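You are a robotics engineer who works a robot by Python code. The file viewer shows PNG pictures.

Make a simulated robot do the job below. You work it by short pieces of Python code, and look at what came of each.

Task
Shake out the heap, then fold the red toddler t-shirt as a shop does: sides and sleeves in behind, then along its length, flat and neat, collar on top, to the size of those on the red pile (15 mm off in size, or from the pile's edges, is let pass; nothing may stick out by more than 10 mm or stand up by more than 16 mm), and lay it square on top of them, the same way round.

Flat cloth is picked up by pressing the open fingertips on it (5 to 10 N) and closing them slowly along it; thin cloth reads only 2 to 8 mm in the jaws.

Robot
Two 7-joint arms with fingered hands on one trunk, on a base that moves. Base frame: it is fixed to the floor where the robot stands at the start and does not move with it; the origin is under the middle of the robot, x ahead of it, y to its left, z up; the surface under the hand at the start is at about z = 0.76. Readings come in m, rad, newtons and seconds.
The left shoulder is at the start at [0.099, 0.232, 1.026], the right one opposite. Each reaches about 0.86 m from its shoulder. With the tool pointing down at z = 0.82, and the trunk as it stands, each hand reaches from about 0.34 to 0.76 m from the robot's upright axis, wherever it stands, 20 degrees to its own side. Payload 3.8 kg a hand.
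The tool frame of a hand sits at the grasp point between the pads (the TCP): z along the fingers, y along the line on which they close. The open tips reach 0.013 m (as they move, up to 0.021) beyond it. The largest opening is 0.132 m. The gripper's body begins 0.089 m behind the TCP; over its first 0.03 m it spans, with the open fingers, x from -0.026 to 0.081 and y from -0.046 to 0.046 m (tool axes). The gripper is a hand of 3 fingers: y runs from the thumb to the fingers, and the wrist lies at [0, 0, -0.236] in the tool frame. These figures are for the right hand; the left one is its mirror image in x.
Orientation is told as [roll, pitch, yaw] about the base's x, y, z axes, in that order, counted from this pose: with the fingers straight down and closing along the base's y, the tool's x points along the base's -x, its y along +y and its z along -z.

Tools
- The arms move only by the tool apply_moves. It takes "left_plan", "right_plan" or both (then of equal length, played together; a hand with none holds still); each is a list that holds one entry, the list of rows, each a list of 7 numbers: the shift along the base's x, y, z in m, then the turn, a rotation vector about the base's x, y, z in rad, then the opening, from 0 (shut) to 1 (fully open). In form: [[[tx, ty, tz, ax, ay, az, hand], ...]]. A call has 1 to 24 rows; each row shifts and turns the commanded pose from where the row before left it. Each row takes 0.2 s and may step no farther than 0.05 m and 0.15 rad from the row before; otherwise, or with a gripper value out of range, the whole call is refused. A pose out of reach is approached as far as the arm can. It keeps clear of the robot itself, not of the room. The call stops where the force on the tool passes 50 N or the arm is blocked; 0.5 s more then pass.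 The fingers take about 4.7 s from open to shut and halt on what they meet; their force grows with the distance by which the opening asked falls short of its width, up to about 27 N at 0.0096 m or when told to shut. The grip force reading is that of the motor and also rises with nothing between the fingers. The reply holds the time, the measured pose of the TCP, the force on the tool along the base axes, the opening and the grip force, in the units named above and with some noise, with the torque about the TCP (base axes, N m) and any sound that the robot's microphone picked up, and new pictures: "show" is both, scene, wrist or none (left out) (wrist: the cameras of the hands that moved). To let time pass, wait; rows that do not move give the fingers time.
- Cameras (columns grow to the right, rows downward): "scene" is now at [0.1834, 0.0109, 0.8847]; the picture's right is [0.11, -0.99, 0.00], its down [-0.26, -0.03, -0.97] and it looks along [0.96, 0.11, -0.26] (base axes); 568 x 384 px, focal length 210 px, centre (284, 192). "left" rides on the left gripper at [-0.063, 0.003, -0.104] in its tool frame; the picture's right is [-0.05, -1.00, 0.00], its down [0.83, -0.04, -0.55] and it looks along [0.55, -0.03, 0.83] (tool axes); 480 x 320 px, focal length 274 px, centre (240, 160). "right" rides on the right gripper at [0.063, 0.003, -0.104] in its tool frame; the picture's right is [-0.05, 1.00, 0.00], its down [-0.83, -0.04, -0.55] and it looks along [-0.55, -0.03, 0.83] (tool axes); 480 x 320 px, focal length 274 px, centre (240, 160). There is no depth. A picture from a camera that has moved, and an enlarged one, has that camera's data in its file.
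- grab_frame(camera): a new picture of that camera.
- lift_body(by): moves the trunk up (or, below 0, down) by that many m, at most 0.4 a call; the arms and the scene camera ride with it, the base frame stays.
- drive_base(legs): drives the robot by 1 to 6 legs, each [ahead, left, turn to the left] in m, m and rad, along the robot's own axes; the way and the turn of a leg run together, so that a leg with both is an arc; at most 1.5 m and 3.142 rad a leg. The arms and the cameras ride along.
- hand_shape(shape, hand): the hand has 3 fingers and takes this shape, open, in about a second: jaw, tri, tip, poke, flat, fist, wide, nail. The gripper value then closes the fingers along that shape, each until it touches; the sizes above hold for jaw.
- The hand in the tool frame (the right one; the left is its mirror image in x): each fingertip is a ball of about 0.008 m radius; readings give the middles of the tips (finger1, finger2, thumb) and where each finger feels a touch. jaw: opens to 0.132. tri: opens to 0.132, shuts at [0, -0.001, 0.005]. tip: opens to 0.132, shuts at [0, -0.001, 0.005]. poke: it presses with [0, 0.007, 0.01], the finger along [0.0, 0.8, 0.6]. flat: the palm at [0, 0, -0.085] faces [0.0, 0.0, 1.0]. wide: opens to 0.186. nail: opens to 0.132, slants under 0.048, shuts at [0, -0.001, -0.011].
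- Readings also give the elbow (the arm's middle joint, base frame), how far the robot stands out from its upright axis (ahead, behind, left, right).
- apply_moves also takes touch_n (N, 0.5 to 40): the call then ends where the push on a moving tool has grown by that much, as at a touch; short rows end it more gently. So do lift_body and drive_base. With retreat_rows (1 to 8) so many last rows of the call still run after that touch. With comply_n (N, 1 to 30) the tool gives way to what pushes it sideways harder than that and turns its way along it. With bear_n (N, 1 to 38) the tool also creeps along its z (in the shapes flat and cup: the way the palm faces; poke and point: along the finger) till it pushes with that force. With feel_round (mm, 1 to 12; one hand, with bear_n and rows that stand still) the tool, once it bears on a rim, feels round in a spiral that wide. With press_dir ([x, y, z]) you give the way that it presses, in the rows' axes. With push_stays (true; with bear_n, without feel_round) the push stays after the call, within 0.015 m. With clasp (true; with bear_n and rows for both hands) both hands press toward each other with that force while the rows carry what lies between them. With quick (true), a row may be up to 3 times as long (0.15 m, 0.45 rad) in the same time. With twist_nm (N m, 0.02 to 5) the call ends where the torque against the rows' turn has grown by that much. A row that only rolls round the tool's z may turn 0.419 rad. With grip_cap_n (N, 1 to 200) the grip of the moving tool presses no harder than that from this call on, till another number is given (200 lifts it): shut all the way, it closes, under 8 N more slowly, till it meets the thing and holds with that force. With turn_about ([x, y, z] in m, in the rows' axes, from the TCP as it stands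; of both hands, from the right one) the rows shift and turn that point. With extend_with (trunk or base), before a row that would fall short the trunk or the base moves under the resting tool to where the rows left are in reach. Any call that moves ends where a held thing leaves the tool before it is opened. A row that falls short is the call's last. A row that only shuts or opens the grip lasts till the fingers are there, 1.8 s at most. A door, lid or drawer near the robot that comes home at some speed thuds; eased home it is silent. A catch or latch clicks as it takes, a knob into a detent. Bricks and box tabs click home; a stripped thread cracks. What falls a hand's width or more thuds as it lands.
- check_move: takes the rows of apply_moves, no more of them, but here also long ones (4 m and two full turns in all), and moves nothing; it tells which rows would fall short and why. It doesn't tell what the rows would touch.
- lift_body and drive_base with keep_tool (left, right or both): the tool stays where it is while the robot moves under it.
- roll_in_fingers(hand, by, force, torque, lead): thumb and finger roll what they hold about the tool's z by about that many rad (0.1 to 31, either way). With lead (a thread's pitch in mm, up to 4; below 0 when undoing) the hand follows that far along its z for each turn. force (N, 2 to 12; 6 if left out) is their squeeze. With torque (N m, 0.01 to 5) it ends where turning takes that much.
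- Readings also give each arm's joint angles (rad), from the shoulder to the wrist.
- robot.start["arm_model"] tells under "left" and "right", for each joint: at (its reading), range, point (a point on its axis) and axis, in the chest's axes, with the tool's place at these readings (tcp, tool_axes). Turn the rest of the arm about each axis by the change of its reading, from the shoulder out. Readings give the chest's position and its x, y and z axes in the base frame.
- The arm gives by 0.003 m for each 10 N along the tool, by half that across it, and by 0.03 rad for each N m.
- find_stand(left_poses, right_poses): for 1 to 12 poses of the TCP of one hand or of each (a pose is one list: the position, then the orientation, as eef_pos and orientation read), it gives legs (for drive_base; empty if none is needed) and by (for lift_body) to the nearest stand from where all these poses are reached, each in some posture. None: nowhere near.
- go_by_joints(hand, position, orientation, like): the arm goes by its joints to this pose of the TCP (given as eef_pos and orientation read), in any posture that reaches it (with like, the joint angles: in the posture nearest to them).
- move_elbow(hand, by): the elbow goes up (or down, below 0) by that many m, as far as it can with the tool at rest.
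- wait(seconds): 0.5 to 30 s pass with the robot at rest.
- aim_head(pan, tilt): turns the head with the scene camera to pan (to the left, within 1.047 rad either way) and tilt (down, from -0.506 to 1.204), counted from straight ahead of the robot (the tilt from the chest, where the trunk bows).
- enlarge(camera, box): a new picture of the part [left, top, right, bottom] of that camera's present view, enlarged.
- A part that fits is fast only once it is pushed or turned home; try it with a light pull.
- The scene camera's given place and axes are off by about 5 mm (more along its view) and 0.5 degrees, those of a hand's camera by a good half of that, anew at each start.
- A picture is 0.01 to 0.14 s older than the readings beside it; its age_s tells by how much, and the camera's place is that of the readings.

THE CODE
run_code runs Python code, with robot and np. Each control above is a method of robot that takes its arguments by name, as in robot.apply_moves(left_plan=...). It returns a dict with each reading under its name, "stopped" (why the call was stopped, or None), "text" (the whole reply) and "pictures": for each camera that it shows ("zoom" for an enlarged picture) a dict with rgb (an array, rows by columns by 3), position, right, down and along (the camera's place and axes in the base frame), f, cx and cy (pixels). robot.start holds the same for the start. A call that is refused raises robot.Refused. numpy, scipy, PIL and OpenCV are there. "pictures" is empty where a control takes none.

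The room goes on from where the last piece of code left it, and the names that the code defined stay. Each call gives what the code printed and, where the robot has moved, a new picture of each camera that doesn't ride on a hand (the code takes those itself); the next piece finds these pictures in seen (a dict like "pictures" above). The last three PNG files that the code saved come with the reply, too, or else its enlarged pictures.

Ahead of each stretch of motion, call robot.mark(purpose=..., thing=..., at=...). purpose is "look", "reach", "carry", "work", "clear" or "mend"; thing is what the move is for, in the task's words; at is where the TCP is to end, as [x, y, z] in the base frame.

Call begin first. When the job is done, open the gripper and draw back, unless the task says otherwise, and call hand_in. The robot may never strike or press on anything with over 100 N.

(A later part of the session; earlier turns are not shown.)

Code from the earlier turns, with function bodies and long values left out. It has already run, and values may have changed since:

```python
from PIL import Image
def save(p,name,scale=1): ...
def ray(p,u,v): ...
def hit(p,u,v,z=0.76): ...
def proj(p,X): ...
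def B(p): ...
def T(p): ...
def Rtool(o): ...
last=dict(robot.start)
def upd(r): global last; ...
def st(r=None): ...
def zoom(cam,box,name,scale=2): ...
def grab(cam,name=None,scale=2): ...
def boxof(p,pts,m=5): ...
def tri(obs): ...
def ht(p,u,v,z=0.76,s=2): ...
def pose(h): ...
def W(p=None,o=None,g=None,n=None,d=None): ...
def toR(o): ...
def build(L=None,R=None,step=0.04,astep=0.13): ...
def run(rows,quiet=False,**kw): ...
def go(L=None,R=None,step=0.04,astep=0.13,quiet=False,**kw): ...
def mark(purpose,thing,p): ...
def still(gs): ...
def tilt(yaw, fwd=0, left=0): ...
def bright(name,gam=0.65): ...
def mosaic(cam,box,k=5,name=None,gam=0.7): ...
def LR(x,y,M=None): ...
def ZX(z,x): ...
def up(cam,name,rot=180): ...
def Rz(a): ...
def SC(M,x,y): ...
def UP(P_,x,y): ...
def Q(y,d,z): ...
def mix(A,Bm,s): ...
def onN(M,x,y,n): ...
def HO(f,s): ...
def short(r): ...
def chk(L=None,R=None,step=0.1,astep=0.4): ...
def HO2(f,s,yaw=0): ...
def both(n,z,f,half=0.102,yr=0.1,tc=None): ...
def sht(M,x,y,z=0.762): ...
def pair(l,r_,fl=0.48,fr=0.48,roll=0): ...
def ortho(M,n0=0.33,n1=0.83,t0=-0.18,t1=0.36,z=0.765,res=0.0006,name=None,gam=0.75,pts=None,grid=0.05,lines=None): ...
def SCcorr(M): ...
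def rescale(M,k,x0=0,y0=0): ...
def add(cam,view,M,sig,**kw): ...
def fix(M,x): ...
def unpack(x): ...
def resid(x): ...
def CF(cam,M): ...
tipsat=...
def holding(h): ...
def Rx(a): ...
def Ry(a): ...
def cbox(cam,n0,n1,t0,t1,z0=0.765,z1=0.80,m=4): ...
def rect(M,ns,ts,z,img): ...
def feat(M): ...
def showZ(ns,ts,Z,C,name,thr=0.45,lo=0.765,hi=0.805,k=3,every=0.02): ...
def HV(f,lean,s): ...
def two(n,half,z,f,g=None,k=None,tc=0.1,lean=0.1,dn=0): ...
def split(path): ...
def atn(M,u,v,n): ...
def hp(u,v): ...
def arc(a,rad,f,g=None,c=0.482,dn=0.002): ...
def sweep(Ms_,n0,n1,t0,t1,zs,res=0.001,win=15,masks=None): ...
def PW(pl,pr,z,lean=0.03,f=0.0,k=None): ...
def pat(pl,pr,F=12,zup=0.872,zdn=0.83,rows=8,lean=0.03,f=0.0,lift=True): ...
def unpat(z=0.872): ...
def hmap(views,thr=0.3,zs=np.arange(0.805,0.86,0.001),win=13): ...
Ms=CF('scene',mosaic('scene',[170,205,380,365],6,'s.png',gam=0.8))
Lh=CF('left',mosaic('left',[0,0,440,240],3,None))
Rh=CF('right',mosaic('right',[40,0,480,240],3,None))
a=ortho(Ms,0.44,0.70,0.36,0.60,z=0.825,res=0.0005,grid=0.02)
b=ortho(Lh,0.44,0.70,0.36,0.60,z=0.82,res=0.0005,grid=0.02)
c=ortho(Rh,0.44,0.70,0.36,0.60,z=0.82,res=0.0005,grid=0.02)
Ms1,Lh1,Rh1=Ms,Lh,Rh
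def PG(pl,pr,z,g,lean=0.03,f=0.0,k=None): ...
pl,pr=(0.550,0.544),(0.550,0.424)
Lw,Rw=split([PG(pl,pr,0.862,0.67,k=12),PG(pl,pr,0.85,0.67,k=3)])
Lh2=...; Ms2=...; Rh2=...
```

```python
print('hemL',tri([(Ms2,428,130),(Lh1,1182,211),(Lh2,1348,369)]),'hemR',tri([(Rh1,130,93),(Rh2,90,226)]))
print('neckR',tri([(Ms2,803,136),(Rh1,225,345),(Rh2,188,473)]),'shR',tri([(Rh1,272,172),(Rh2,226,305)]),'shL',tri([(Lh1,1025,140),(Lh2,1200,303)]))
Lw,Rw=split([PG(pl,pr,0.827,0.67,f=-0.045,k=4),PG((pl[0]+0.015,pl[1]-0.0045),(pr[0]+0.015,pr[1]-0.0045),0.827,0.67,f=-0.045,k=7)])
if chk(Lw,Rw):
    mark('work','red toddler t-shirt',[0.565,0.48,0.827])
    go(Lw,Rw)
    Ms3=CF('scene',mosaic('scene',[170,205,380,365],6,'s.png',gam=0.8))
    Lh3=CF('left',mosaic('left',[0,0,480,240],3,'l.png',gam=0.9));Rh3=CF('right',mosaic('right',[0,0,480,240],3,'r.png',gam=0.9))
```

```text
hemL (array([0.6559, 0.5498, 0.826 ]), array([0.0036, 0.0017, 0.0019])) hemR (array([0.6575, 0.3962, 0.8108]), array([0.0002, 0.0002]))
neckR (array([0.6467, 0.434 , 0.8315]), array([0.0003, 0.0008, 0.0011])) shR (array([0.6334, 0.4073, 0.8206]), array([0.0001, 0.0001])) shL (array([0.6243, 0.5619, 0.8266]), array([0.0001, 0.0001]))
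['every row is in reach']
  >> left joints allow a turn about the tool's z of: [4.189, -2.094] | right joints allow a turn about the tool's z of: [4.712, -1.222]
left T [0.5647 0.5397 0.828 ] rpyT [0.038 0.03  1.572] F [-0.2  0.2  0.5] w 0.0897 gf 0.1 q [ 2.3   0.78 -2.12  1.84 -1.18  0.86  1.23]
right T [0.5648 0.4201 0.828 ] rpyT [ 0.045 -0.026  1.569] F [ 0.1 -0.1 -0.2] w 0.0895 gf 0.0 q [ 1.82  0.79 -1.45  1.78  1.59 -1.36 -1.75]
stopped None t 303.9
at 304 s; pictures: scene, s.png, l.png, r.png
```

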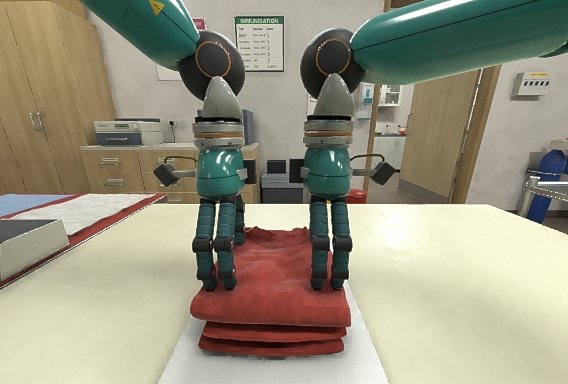

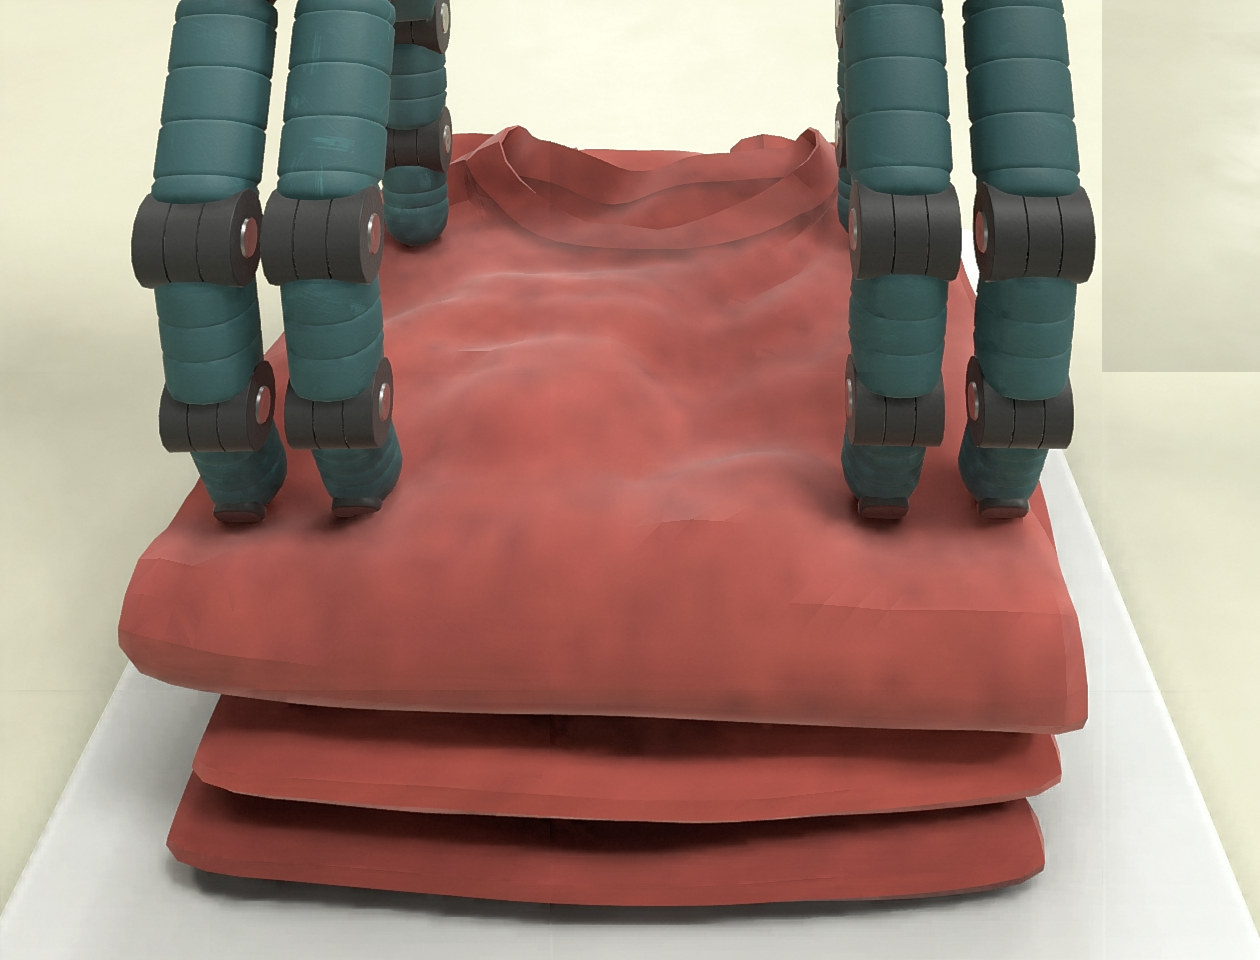

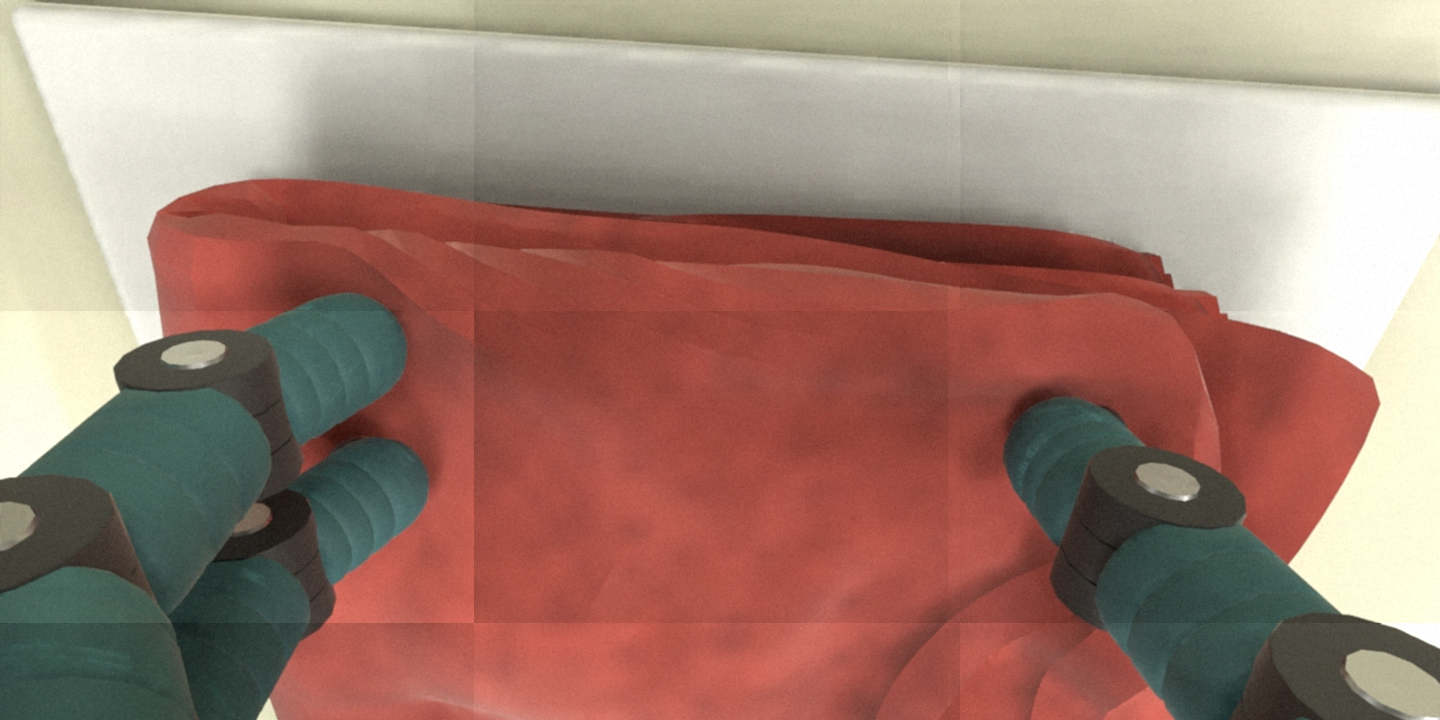

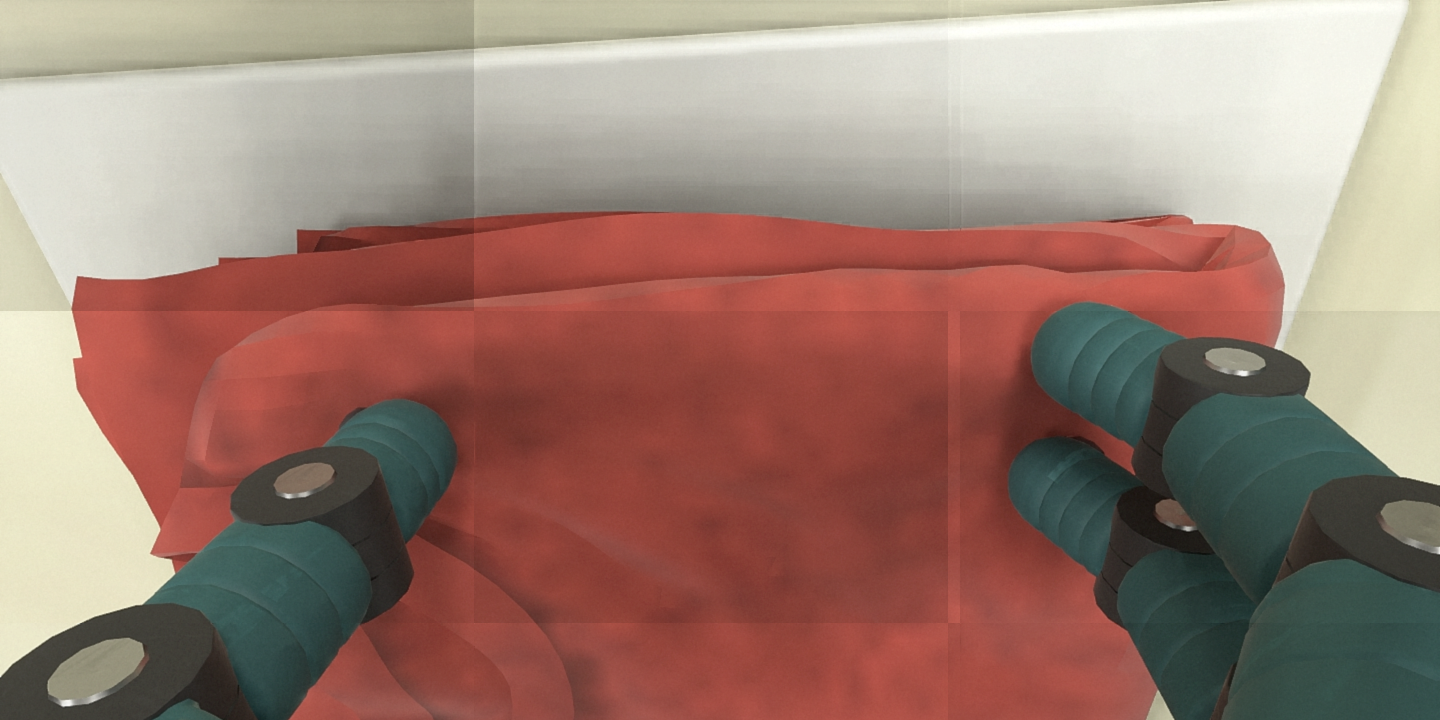

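```python
print('hemL',tri([(Ms3,440,133),(Lh3,1380,403)]),T(hit(Lh3,1380,403,0.822)).round(4),'before',T(hit(Lh2,1348,369,0.822)).round(4))
print('hemR',T(hit(Rh3,77,278,0.811)).round(4),'before',T(hit(Rh2,90,226,0.811)).round(4))
print('neckR',tri([(Ms3,812,128),(Rh3,151,553)]))
print('shR',T(hit(Rh3,216,358,0.821)).round(4),'shL',T(hit(Lh3,1190,335,0.825)).round(4))
print('shR mid',T(hit(Rh3,188,440,0.822)).round(4),'before',T(hit(Rh2,213,390,0.824)).round(4))
print('shL mid',T(hit(Lh3,1220,440,0.825)).round(4),'before',T(hit(Lh2,1222,430,0.829)).round(4))
print('foldL',tri([(Ms3,121,635),(Lh3,156,215)]),'before',tri([(Ms2,93,668),(Lh2,277,194)]))
print('foldR',tri([(Ms3,1086,722),(Rh3,1258,232)]),'before',tri([(Ms2,1087,730),(Rh2,1145,189)]))
print('pile hemR',T(hit(Rh3,219,258,0.795)).round(4),'before',T(hit(Rh2,213,202,0.795)).round(4), 'lower',T(hit(Rh3,297,230,0.778)).round(4),T(hit(Rh2,284,180,0.778)).round(4))
```

```text
hemL (array([0.662 , 0.5477, 0.8213]), array([0.0041, 0.0041])) [0.6571 0.5517 0.822 ] before [0.6574 0.5494 0.822 ]
hemR [0.6572 0.3927 0.811 ] before [0.6573 0.3959 0.811 ]
neckR (array([0.6542, 0.4301, 0.8298]), array([0.0011, 0.0011]))
shR [0.6364 0.4019 0.821 ] shL [0.625  0.5615 0.825 ]
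shR mid [0.6451 0.4143 0.822 ] before [0.6397 0.4213 0.824 ]
shL mid [0.6353 0.5457 0.825 ] before [0.6354 0.5402 0.829 ]
foldL (array([0.4831, 0.5662, 0.8168]), array([0.0001, 0.0001])) before (array([0.4768, 0.5684, 0.8162]), array([0., 0.]))
foldR (array([0.4791, 0.3987, 0.8039]), array([0.0012, 0.0012])) before (array([0.4768, 0.3992, 0.8048]), array([0.0013, 0.0013]))
pile hemR [0.6455 0.3963 0.795 ] before [0.6448 0.3973 0.795 ] lower [0.6397 0.3977 0.778 ] [0.6393 0.3982 0.778 ]
at 304 s; pictures: none, as the robot has not moved
```

```python
pL,pR=pose('left')[0],pose('right')[0]
Lw=[W([pL[0],pL[1],0.8225],HV(-0.10,0.03,-1),0.67,n=3)];Rw=[W([pR[0],pR[1],0.8245],HV(-0.11,0.03,1),0.67,n=3)]
for i in range(1,5):
    a=i/4
    Lw.append(W([pL[0]+0.0085*a,pL[1]-0.003*a,0.8225],HV(-0.10+0.008*a,0.03,-1),0.67+0.10*a,n=2))
    Rw.append(W([pR[0]+0.007*a,pR[1],0.8245],HV(-0.11,0.03,1),0.67,n=2))
if chk(Lw,Rw):
    mark('work','red toddler t-shirt',[0.573,0.478,0.823])
    go(Lw,Rw)
    for h in('left','right'): print(h,[q.round(4) for q in tipsat(h,0)])
    Ms4=CF('scene',mosaic('scene',[170,205,380,365],6,'s.png',gam=0.8))
    Lh4=CF('left',mosaic('left',[0,0,480,240],3,'l.png',gam=0.9));Rh4=CF('right',mosaic('right',[0,0,480,240],3,'r.png',gam=0.9))
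```

```text
['every row is in reach']
  >> left joints allow a turn about the tool's z of: [4.189, -2.269] | right joints allow a turn about the tool's z of: [4.887, -1.047]
left T [0.5742 0.5364 0.8225] rpyT [0.098 0.03  1.572] F [-0.7  0.2  1.1] w 0.1014 gf 0.1 q [ 2.25  0.76 -2.07  1.73 -1.1   0.93  1.13]
right T [0.572  0.4201 0.8244] rpyT [ 0.115 -0.033  1.573] F [ 0.3 -0.  -0.1] w 0.089 gf 0.0 q [ 1.81  0.77 -1.43  1.69  1.66 -1.39 -1.85]
stopped None t 306.8
left [array([0.5154, 0.5484, 0.8232]), array([0.5157, 0.5247, 0.8231]), array([0.6345, 0.5368, 0.8129])]
right [array([0.5196, 0.408 , 0.8249]), array([0.52  , 0.4322, 0.8248]), array([0.6245, 0.4208, 0.8147])]
at 307 s; pictures: scene, s.png, l.png, r.png
```

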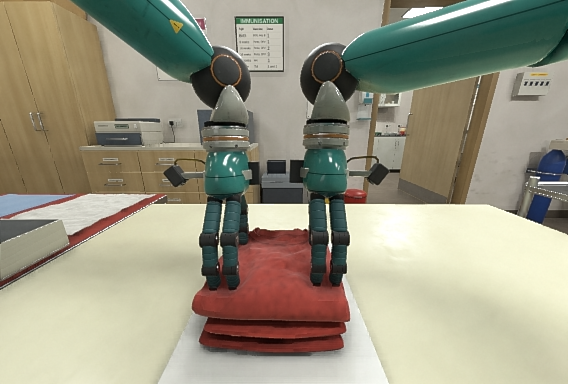

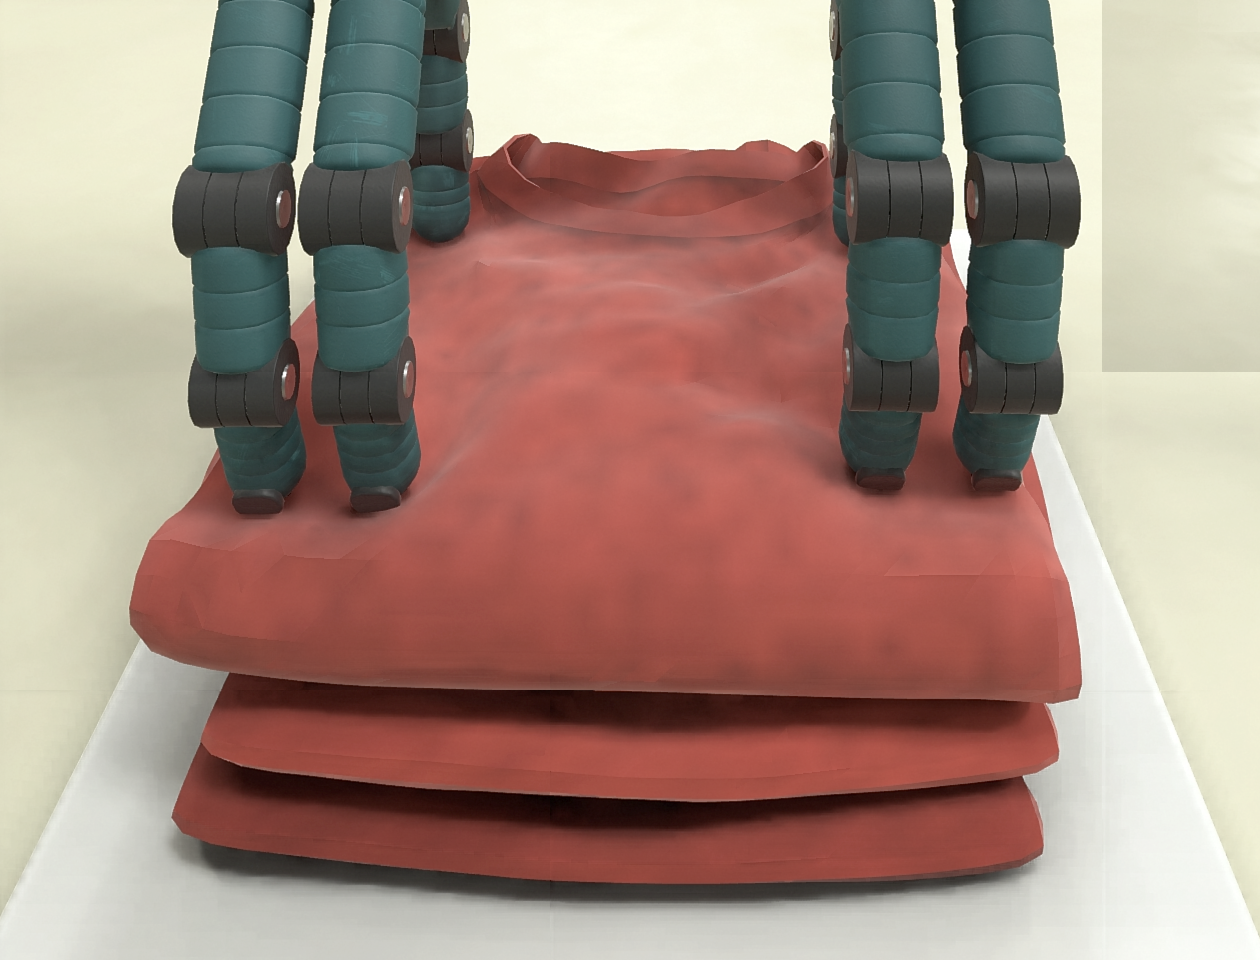

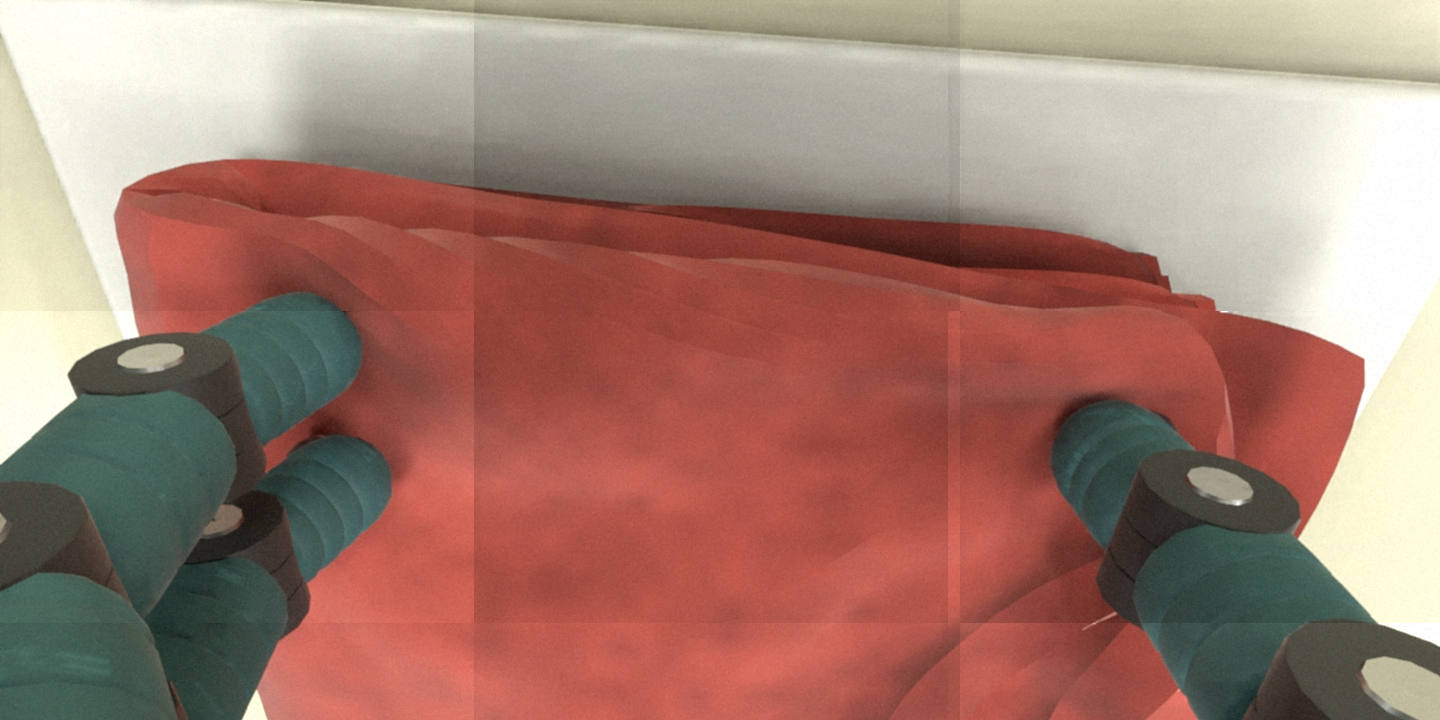

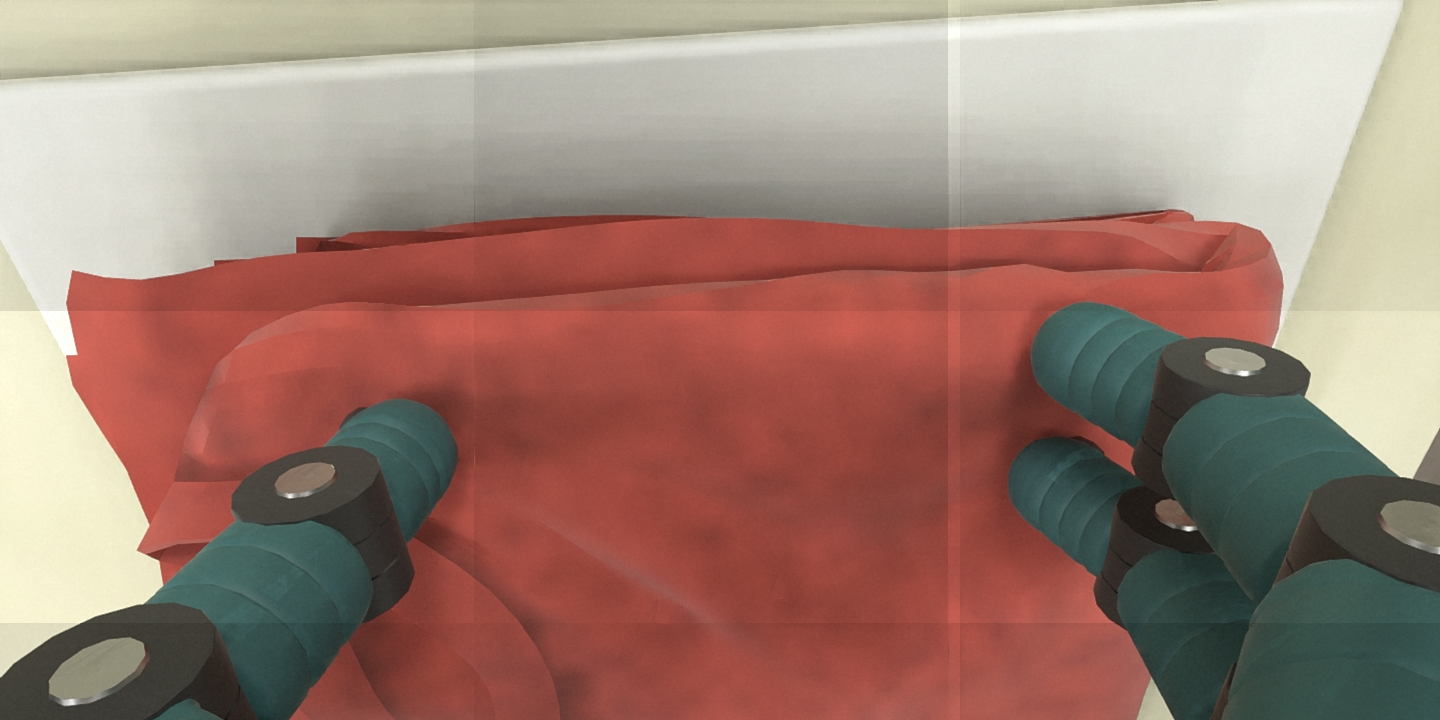

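```python
print('hemL',T(hit(Lh4,1364,362,0.813)).round(4),'before',T(hit(Lh3,1375,378,0.82)).round(4))
print('hemR',T(hit(Rh4,73,271,0.805)).round(4),'before',T(hit(Rh3,77,278,0.811)).round(4))
print('neckR',tri([(Ms4,818,141),(Rh4,138,549)]))
print('shR',T(hit(Rh4,218,358,0.815)).round(4),'shL',T(hit(Lh4,1205,342,0.817)).round(4))
print('shR mid',T(hit(Rh4,186,440,0.816)).round(4),'shL mid',T(hit(Lh4,1233,440,0.817)).round(4))
print('foldL',tri([(Ms4,131,612),(Lh4,122,191)]))
print('foldR',tri([(Ms4,1080,690),(Rh4,1258,230)]))
print('pile hemR',T(hit(Rh4,215,261,0.793)).round(4), 'lower',T(hit(Rh4,296,237,0.778)).round(4))
print('pile L lower',T(hit(Lh4,1156,257,0.778)).round(4),'before',T(hit(Lh3,1160,256,0.778)).round(4),T(hit(Lh2,1162,238,0.778)).round(4))
for M,pts in((Ms3,[(167,848),(1044,865),(700,905)]),(Ms4,[(173,820),(1043,848),(700,883)])): print([T(hit(M,u,v,0.781)).round(4) for u,v in pts])
```

```text
hemL [0.6594 0.5554 0.813 ] before [0.6561 0.5546 0.82  ]
hemR [0.6607 0.3908 0.805 ] before [0.6572 0.3927 0.811 ]
neckR (array([0.6608, 0.4276, 0.8224]), array([0.0009, 0.0009]))
shR [0.6415 0.4011 0.815 ] shL [0.6357 0.558  0.817 ]
shR mid [0.6501 0.4129 0.816 ] shL mid [0.645  0.5437 0.817 ]
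foldL (array([0.488 , 0.5665, 0.8168]), array([0.0002, 0.0002]))
foldR (array([0.4842, 0.3983, 0.8051]), array([0.0012, 0.0012]))
pile hemR [0.6477 0.3949 0.793 ] lower [0.6406 0.3968 0.778 ]
pile L lower [0.6426 0.5562 0.778 ] before [0.6414 0.5563 0.778 ] [0.6415 0.5566 0.778 ]
[array([0.4722, 0.5582, 0.781 ]), array([0.4706, 0.4051, 0.781 ]), array([0.4634, 0.4646, 0.781 ])]
[array([0.4772, 0.5592, 0.781 ]), array([0.4735, 0.4045, 0.781 ]), array([0.467 , 0.4646, 0.781 ])]
at 307 s; pictures: none, as the robot has not moved
```

```python
pL,pR=pose('left')[0],pose('right')[0]
Lw=[W([pL[0]-0.002,pL[1],0.845],HV(-0.08,0.03,-1),0.77,n=3),W([0.565,0.55,0.895],HV(0,0.03,-1),0.77)]
Rw=[W([pR[0]-0.002,pR[1],0.845],HV(-0.08,0.03,1),0.67,n=3),W([0.565,0.412,0.895],HV(0,0.03,1),0.67)]
mark('clear','red toddler t-shirt',[0.565,0.48,0.895])
go(Lw,Rw,step=0.02)
def views():
    Ms=CF('scene',mosaic('scene',[170,205,380,365],6,'s.png',gam=0.8))
    Lh=CF('left',mosaic('left',[20,0,460,280],3,'l.png',gam=0.9));Rh=CF('right',mosaic('right',[20,0,460,280],3,'r.png',gam=0.9))
    return Ms,Lh,Rh
Ms5,Lh5,Rh5=views()
H_,C_=hmap([Ms5,Lh5,Rh5])
```

```text
>> left joints allow a turn about the tool's z of: [4.363, -2.094] | right joints allow a turn about the tool's z of: [4.712, -1.222]
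left T [0.5642 0.5499 0.8944] rpyT [-0.007  0.031  1.57 ] F [0.1 0.2 0.2] w 0.1012 gf 0.1 q [ 2.43  0.9  -2.07  1.92 -1.15  0.95  1.23]
right T [0.5648 0.4122 0.8949] rpyT [-0.003 -0.035  1.569] F [ 0.7 -0.1 -0.7] w 0.0892 gf 0.1 q [ 1.92  0.87 -1.39  1.87  1.66 -1.43 -1.72]
stopped None t 308.7
       0.560 0.548 0.535 0.523 0.510 0.498 0.485 0.473 0.460 0.448 0.435 0.423 0.410 0.398
0.645      .     .    26    14    26    25    22     .    25    25    26    29     .     .
0.633      6    20    22    20    26    19    20    24    25    25    25    11    22     .
0.620      .    19    19    19    19    20    20    22    24    25    21    21    22     .
0.608      .     .     .    20    20    21    22    24    24    24    22    22    22     .
0.595      .    24    23    23    21    21    23    24    25    24    23    23    23    22
0.583      .     .    24    25    25    27     .    25    26    25    24    24    24    22
0.570      .    28    26    25    26    27    30    30    26    25    25    25    25    22
0.558      .    29    26    25    27    30    33    33     .    25    26    26    26    22
0.545      .    29    27    26    34    32    33    33     .    25    27    27    27    24
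0.533      .    31    26    26    33    33    33    30    29     .    26    28    28    24
0.520      .    32    25     .    33    33    32    30     .     .    28    29    29    23
0.508     31     .    25    24     .    30    31    30    30    30    28    28    29    24
0.495     30    29    25     .     .    29    30    31    31    31    29    28    28    24
0.483      .     .    26    26     .     .    12     .     7     5     5     .     .     .
0.470      .     .     .     .     .     .     .     .     .     .     .     .     .     .
at 309 s; pictures: scene, s.png, l.png, r.png
```

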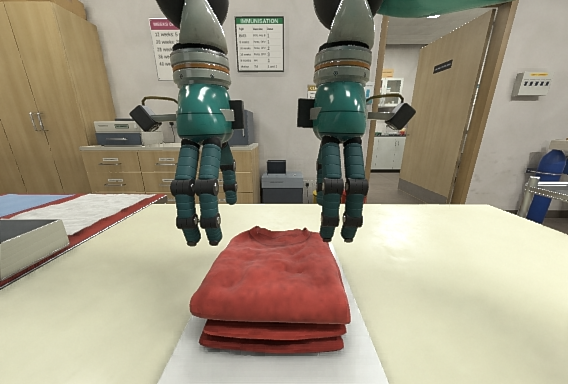

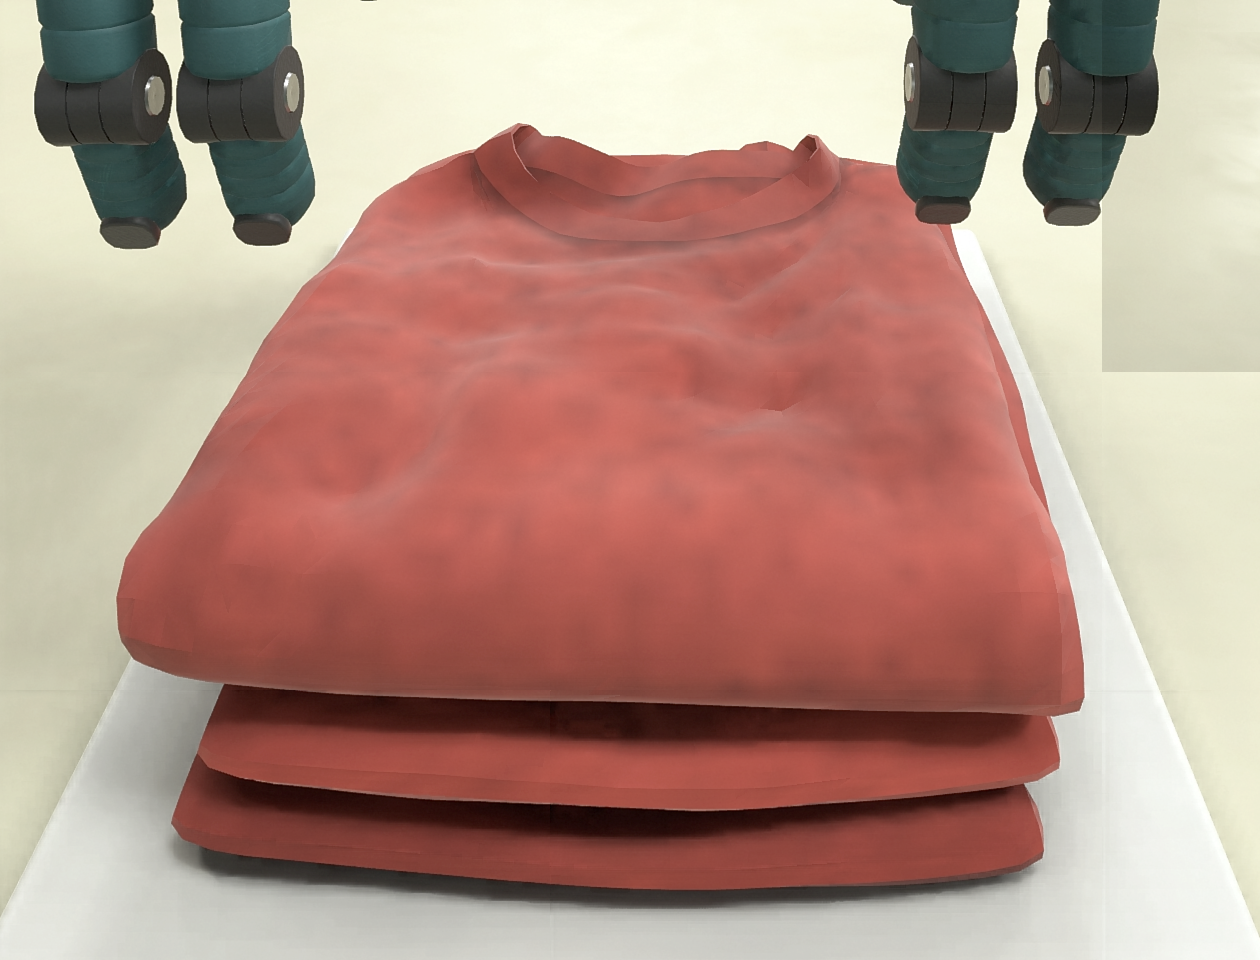

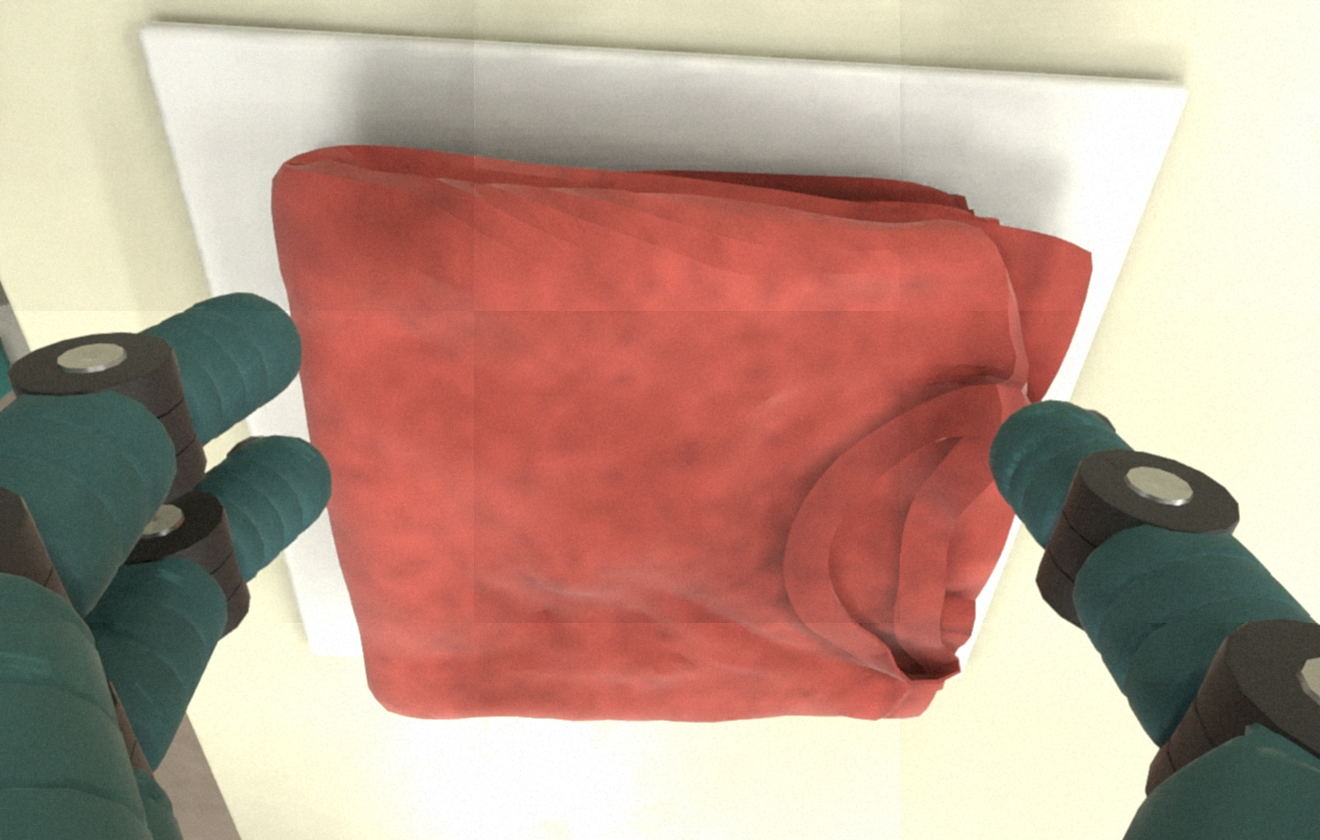

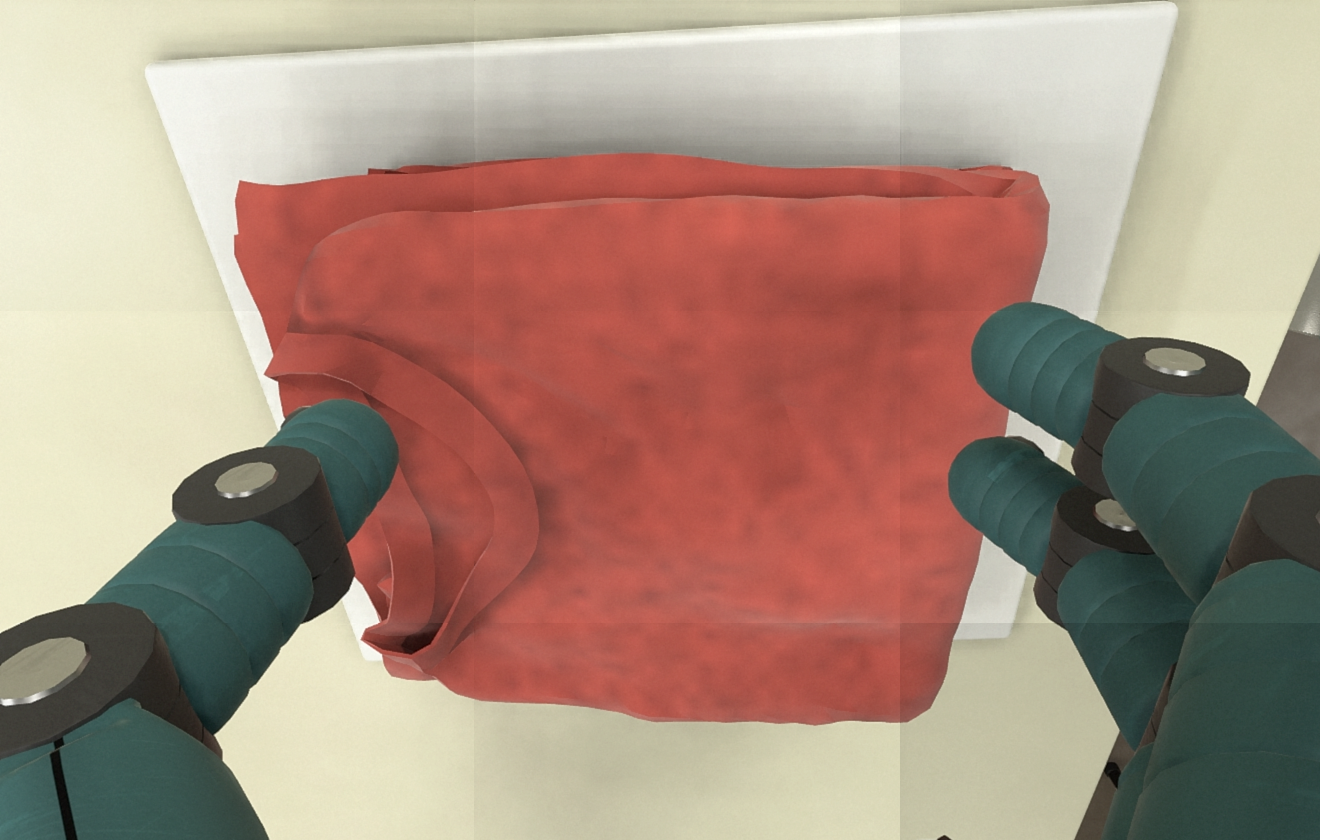

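```python
print('neckR',tri([(Ms5,812,135),(Lh5,960,671),(Rh5,264,375)]))
print('neckL',tri([(Ms5,524,124),(Rh5,361,638)]))
print('hemL',tri([(Lh5,1092,253),(Rh5,392,677)]))
print('hemR',tri([(Lh5,921,715),(Rh5,239,181)]))
print('foldL',tri([(Ms5,120,635),(Lh5,283,164)]))
print('foldR',tri([(Ms5,1083,700),(Rh5,1036,175)]))
for z in (0.81,0.818):
    print(z,'L top',[T(hit(Lh5,u,v,z))[:2].round(4) for u,v in[(985,232),(1005,265),(1022,330),(850,217),(650,190)]])
    print(z,'L low',[T(hit(Lh5,u,v,z))[:2].round(4) for u,v in[(350,145),(480,156),(640,171),(850,200),(1000,223),(1092,253),(1060,350)]])
    print(z,'R top',[T(hit(Rh5,u,v,z))[:2].round(4) for u,v in[(322,240),(300,290),(380,213),(650,200),(900,197)]])
    print(z,'R low',[T(hit(Rh5,u,v,z))[:2].round(4) for u,v in[(239,181),(235,240),(265,320),(450,170),(640,153),(780,166),(900,166)]])
    print(z,'fold',[T(hit(Lh5,u,v,z))[:2].round(4) for u,v in[(273,200),(300,370),(330,510),(360,630)]],[T(hit(Rh5,u,v,z))[:2].round(4) for u,v in[(1048,220),(1015,400),(970,580)]])
print('pile top fold',[T(hit(Ms5,u,v,0.795)).round(4) for u,v in[(199,755),(1059,762),(700,803)]],'lower',[T(hit(Ms5,u,v,0.781)).round(4) for u,v in[(172,824),(1043,850),(700,886)]])
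a=ortho(Ms5,0.44,0.70,0.36,0.60,z=0.825,res=0.0005,grid=0.02);b=ortho(Lh5,0.44,0.70,0.36,0.60,z=0.817,res=0.0005,grid=0.02);c=ortho(Rh5,0.44,0.70,0.36,0.60,z=0.817,res=0.0005,grid=0.02)
Image.fromarray(np.hstack([b,a,c])).save('o.png')
```

```text
neckR (array([0.6595, 0.4305, 0.8262]), array([0.0003, 0.0002, 0.0003]))
neckL (array([0.66  , 0.5179, 0.828 ]), array([0.0013, 0.0013]))
hemL (array([0.6637, 0.5539, 0.8095]), array([0.0004, 0.0004]))
hemR (array([0.6596, 0.3914, 0.8108]), array([0.0014, 0.0014]))
foldL (array([0.4836, 0.567 , 0.8161]), array([0.0001, 0.0001]))
foldR (array([0.4816, 0.3989, 0.8061]), array([0.0013, 0.0013]))
0.81 L top [array([0.6368, 0.5578]), array([0.6437, 0.5504]), array([0.6526, 0.5344]), array([0.6055, 0.5598]), array([0.5604, 0.5636])]
0.81 L low [array([0.496, 0.57 ]), array([0.5235, 0.569 ]), array([0.558 , 0.5675]), array([0.6048, 0.5635]), array([0.6397, 0.56  ]), array([0.6629, 0.5542]), array([0.6637, 0.5295])]
0.81 R top [array([0.644 , 0.4053]), array([0.6527, 0.417 ]), array([0.6291, 0.3999]), array([0.5683, 0.4001]), array([0.5128, 0.4022])]
0.81 R low [array([0.6584, 0.3914]), array([0.6639, 0.4043]), array([0.6636, 0.4242]), array([0.6115, 0.3914]), array([0.5699, 0.3899]), array([0.5396, 0.3942]), array([0.5136, 0.3955])]
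0.81 fold [array([0.4771, 0.5575]), array([0.4745, 0.5151]), array([0.4739, 0.4708]), array([0.4746, 0.4231])] [array([0.479, 0.409]), array([0.4771, 0.4559]), array([0.4781, 0.5186])]
0.818 L top [array([0.6335, 0.5604]), array([0.64  , 0.5533]), array([0.6486, 0.5379]), array([0.6035, 0.5622]), array([0.5603, 0.5659])]
0.818 L low [array([0.4988, 0.572 ]), array([0.5251, 0.5711]), array([0.5581, 0.5697]), array([0.6028, 0.5658]), array([0.6362, 0.5625]), array([0.6584, 0.5569]), array([0.6592, 0.5332])]
0.818 R top [array([0.6405, 0.4027]), array([0.6488, 0.4139]), array([0.6262, 0.3975]), array([0.568 , 0.3976]), array([0.515 , 0.3997])]
0.818 R low [array([0.6543, 0.3893]), array([0.6596, 0.4017]), array([0.6593, 0.4207]), array([0.6094, 0.3893]), array([0.5695, 0.388 ]), array([0.5406, 0.392 ]), array([0.5157, 0.3933])]
0.818 fold [array([0.4806, 0.56  ]), array([0.4781, 0.5195]), array([0.4776, 0.4771]), array([0.4782, 0.4314])] [array([0.4826, 0.4062]), array([0.4808, 0.451 ]), array([0.4818, 0.5111])]
pile top fold [array([0.4783, 0.5534, 0.795 ]), array([0.4783, 0.4017, 0.795 ]), array([0.4703, 0.4647, 0.795 ])] lower [array([0.4765, 0.5591, 0.781 ]), array([0.4732, 0.4047, 0.781 ]), array([0.4665, 0.4647, 0.781 ])]
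at 309 s; pictures: o.png
```

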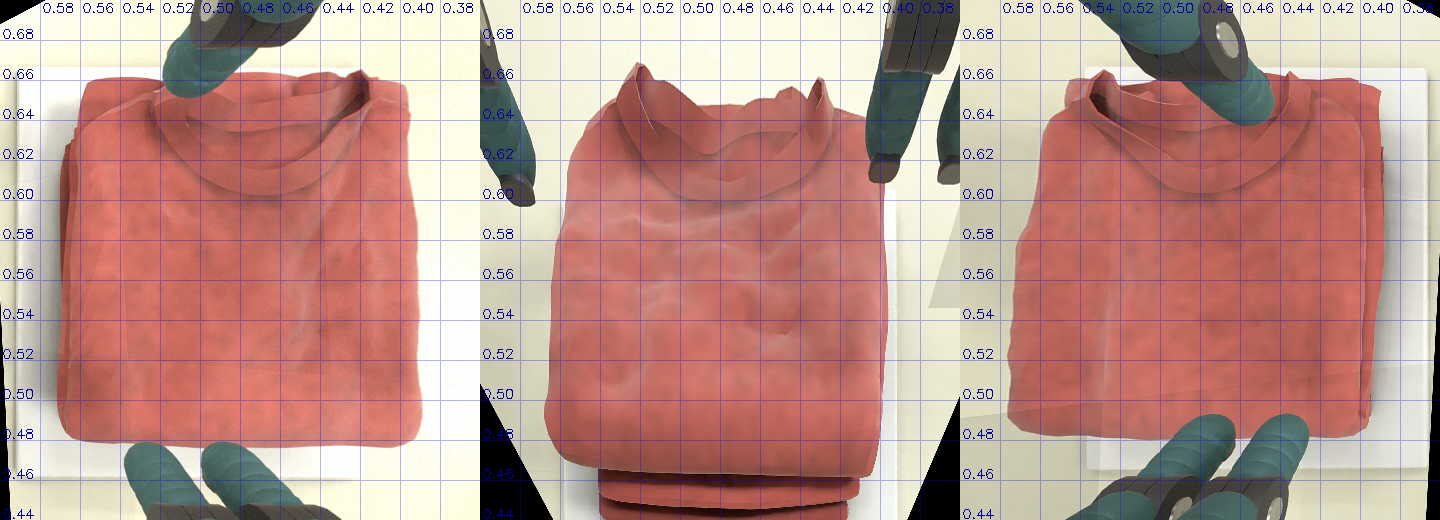

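```python
g=0.25
pl,pr=(0.519,0.553),(0.519,0.468)
pl2=(0.519,0.549)
path=[PG(pl,pr,0.858,g,lean=0.22,k=12),PG(pl,pr,0.83,g,lean=0.22,k=2),PG(pl2,pr,0.805,g,lean=0.22,k=4),PG(pl2,pr,0.805,g,lean=0.22,k=4)]
Lw,Rw=split(path)
if chk(Lw,Rw):
    mark('work','red toddler t-shirt',[0.519,0.549,0.805])
    go(Lw,Rw)
    Lw,Rw=split([PG(pl2,pr,0.85,g,lean=0.22,k=3),PG((0.535,0.575),(0.575,0.395),0.878,g,lean=0.03)])
    mark('reach','red toddler t-shirt',[0.535,0.575,0.878])
    go(Lw,Rw,step=0.025,astep=0.08)
    Ms6,Lh6,Rh6=views()
    H_,C_=hmap([Ms6,Lh6,Rh6])
```

```text
['every row is in reach']
  >> left joints allow a turn about the tool's z of: [4.363, -1.92] | right joints allow a turn about the tool's z of: [4.887, -1.396]
left T [0.5186 0.5485 0.8077] rpyT [-0.002  0.213  1.569] F [-0.3  1.6  5.9] w 0.034 gf 0.0 q [ 2.28  0.92 -2.19  2.09 -1.44  0.59  1.42]
right T [0.5191 0.4682 0.8084] rpyT [-0.006 -0.214  1.569] F [0.9 0.2 8.9] w 0.0317 gf 0.0 q [ 1.74  0.78 -1.44  1.97  1.42 -1.18 -1.55]
stopped None t 313.4
  >> left joints allow a turn about the tool's z of: [4.363, -1.92] | right joints allow a turn about the tool's z of: [4.712, -1.222]
left T [0.535  0.5757 0.8766] rpyT [0.004 0.031 1.574] F [0.1 0.1 0.1] w 0.0315 gf 0.1 q [ 2.45  0.96 -2.15  2.05 -1.22  0.87  1.28]
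right T [0.5747 0.3946 0.8749] rpyT [ 0.009 -0.029  1.574] F [ 0.8 -0.  -0.6] w 0.033 gf 0.1 q [ 1.89  0.9  -1.42  1.84  1.64 -1.4  -1.79]
stopped None t 315.8
       0.560 0.548 0.535 0.523 0.510 0.498 0.485 0.473 0.460 0.448 0.435 0.423 0.410 0.398
0.645      .     .     .     .    26     5     .     .     .    26    13     .     .     .
0.633      .    25    25     .    25    18    19     .    26    26    14    13    12     .
0.620      .     .    19    19    19    20    20     .    23    15    14    22    22     .
0.608      .     .    21    19    20    20    22    24    25    25    23    22    23    21
0.595      .     .    21    20    20    21    23    24    25    25    23    22    22    21
0.583      .    26    20    20    22    25    23    24    26    26    26    21    21    21
0.570      .    27    23    22    25    27    29    28    24    28     .    22    22    21
0.558      .     .    24    24    48    29    30     .    23    56     .     .     .    23
0.545      .     .    26    26     .    30    52     .    40    22    26    26    27     .
0.533      .     .    26    26     .    32    32    21    22    23    28    28    28     .
0.520      .     6    26    26     .    33    31    30    56    28    29    29    29     9
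0.508      .     .    26    26     5     .     .    26    27    29    28    30    30     .
0.495      .    23    25     .    25    28    51    26    27    28    27    28    29     .
0.483     10     .     .     .     .    27     .    22    26    26     .     .    27     .
0.470      .     .     .     .     .     .     .     .     .     .     .     .     .     .
at 316 s; pictures: scene, s.png, l.png, r.png
```

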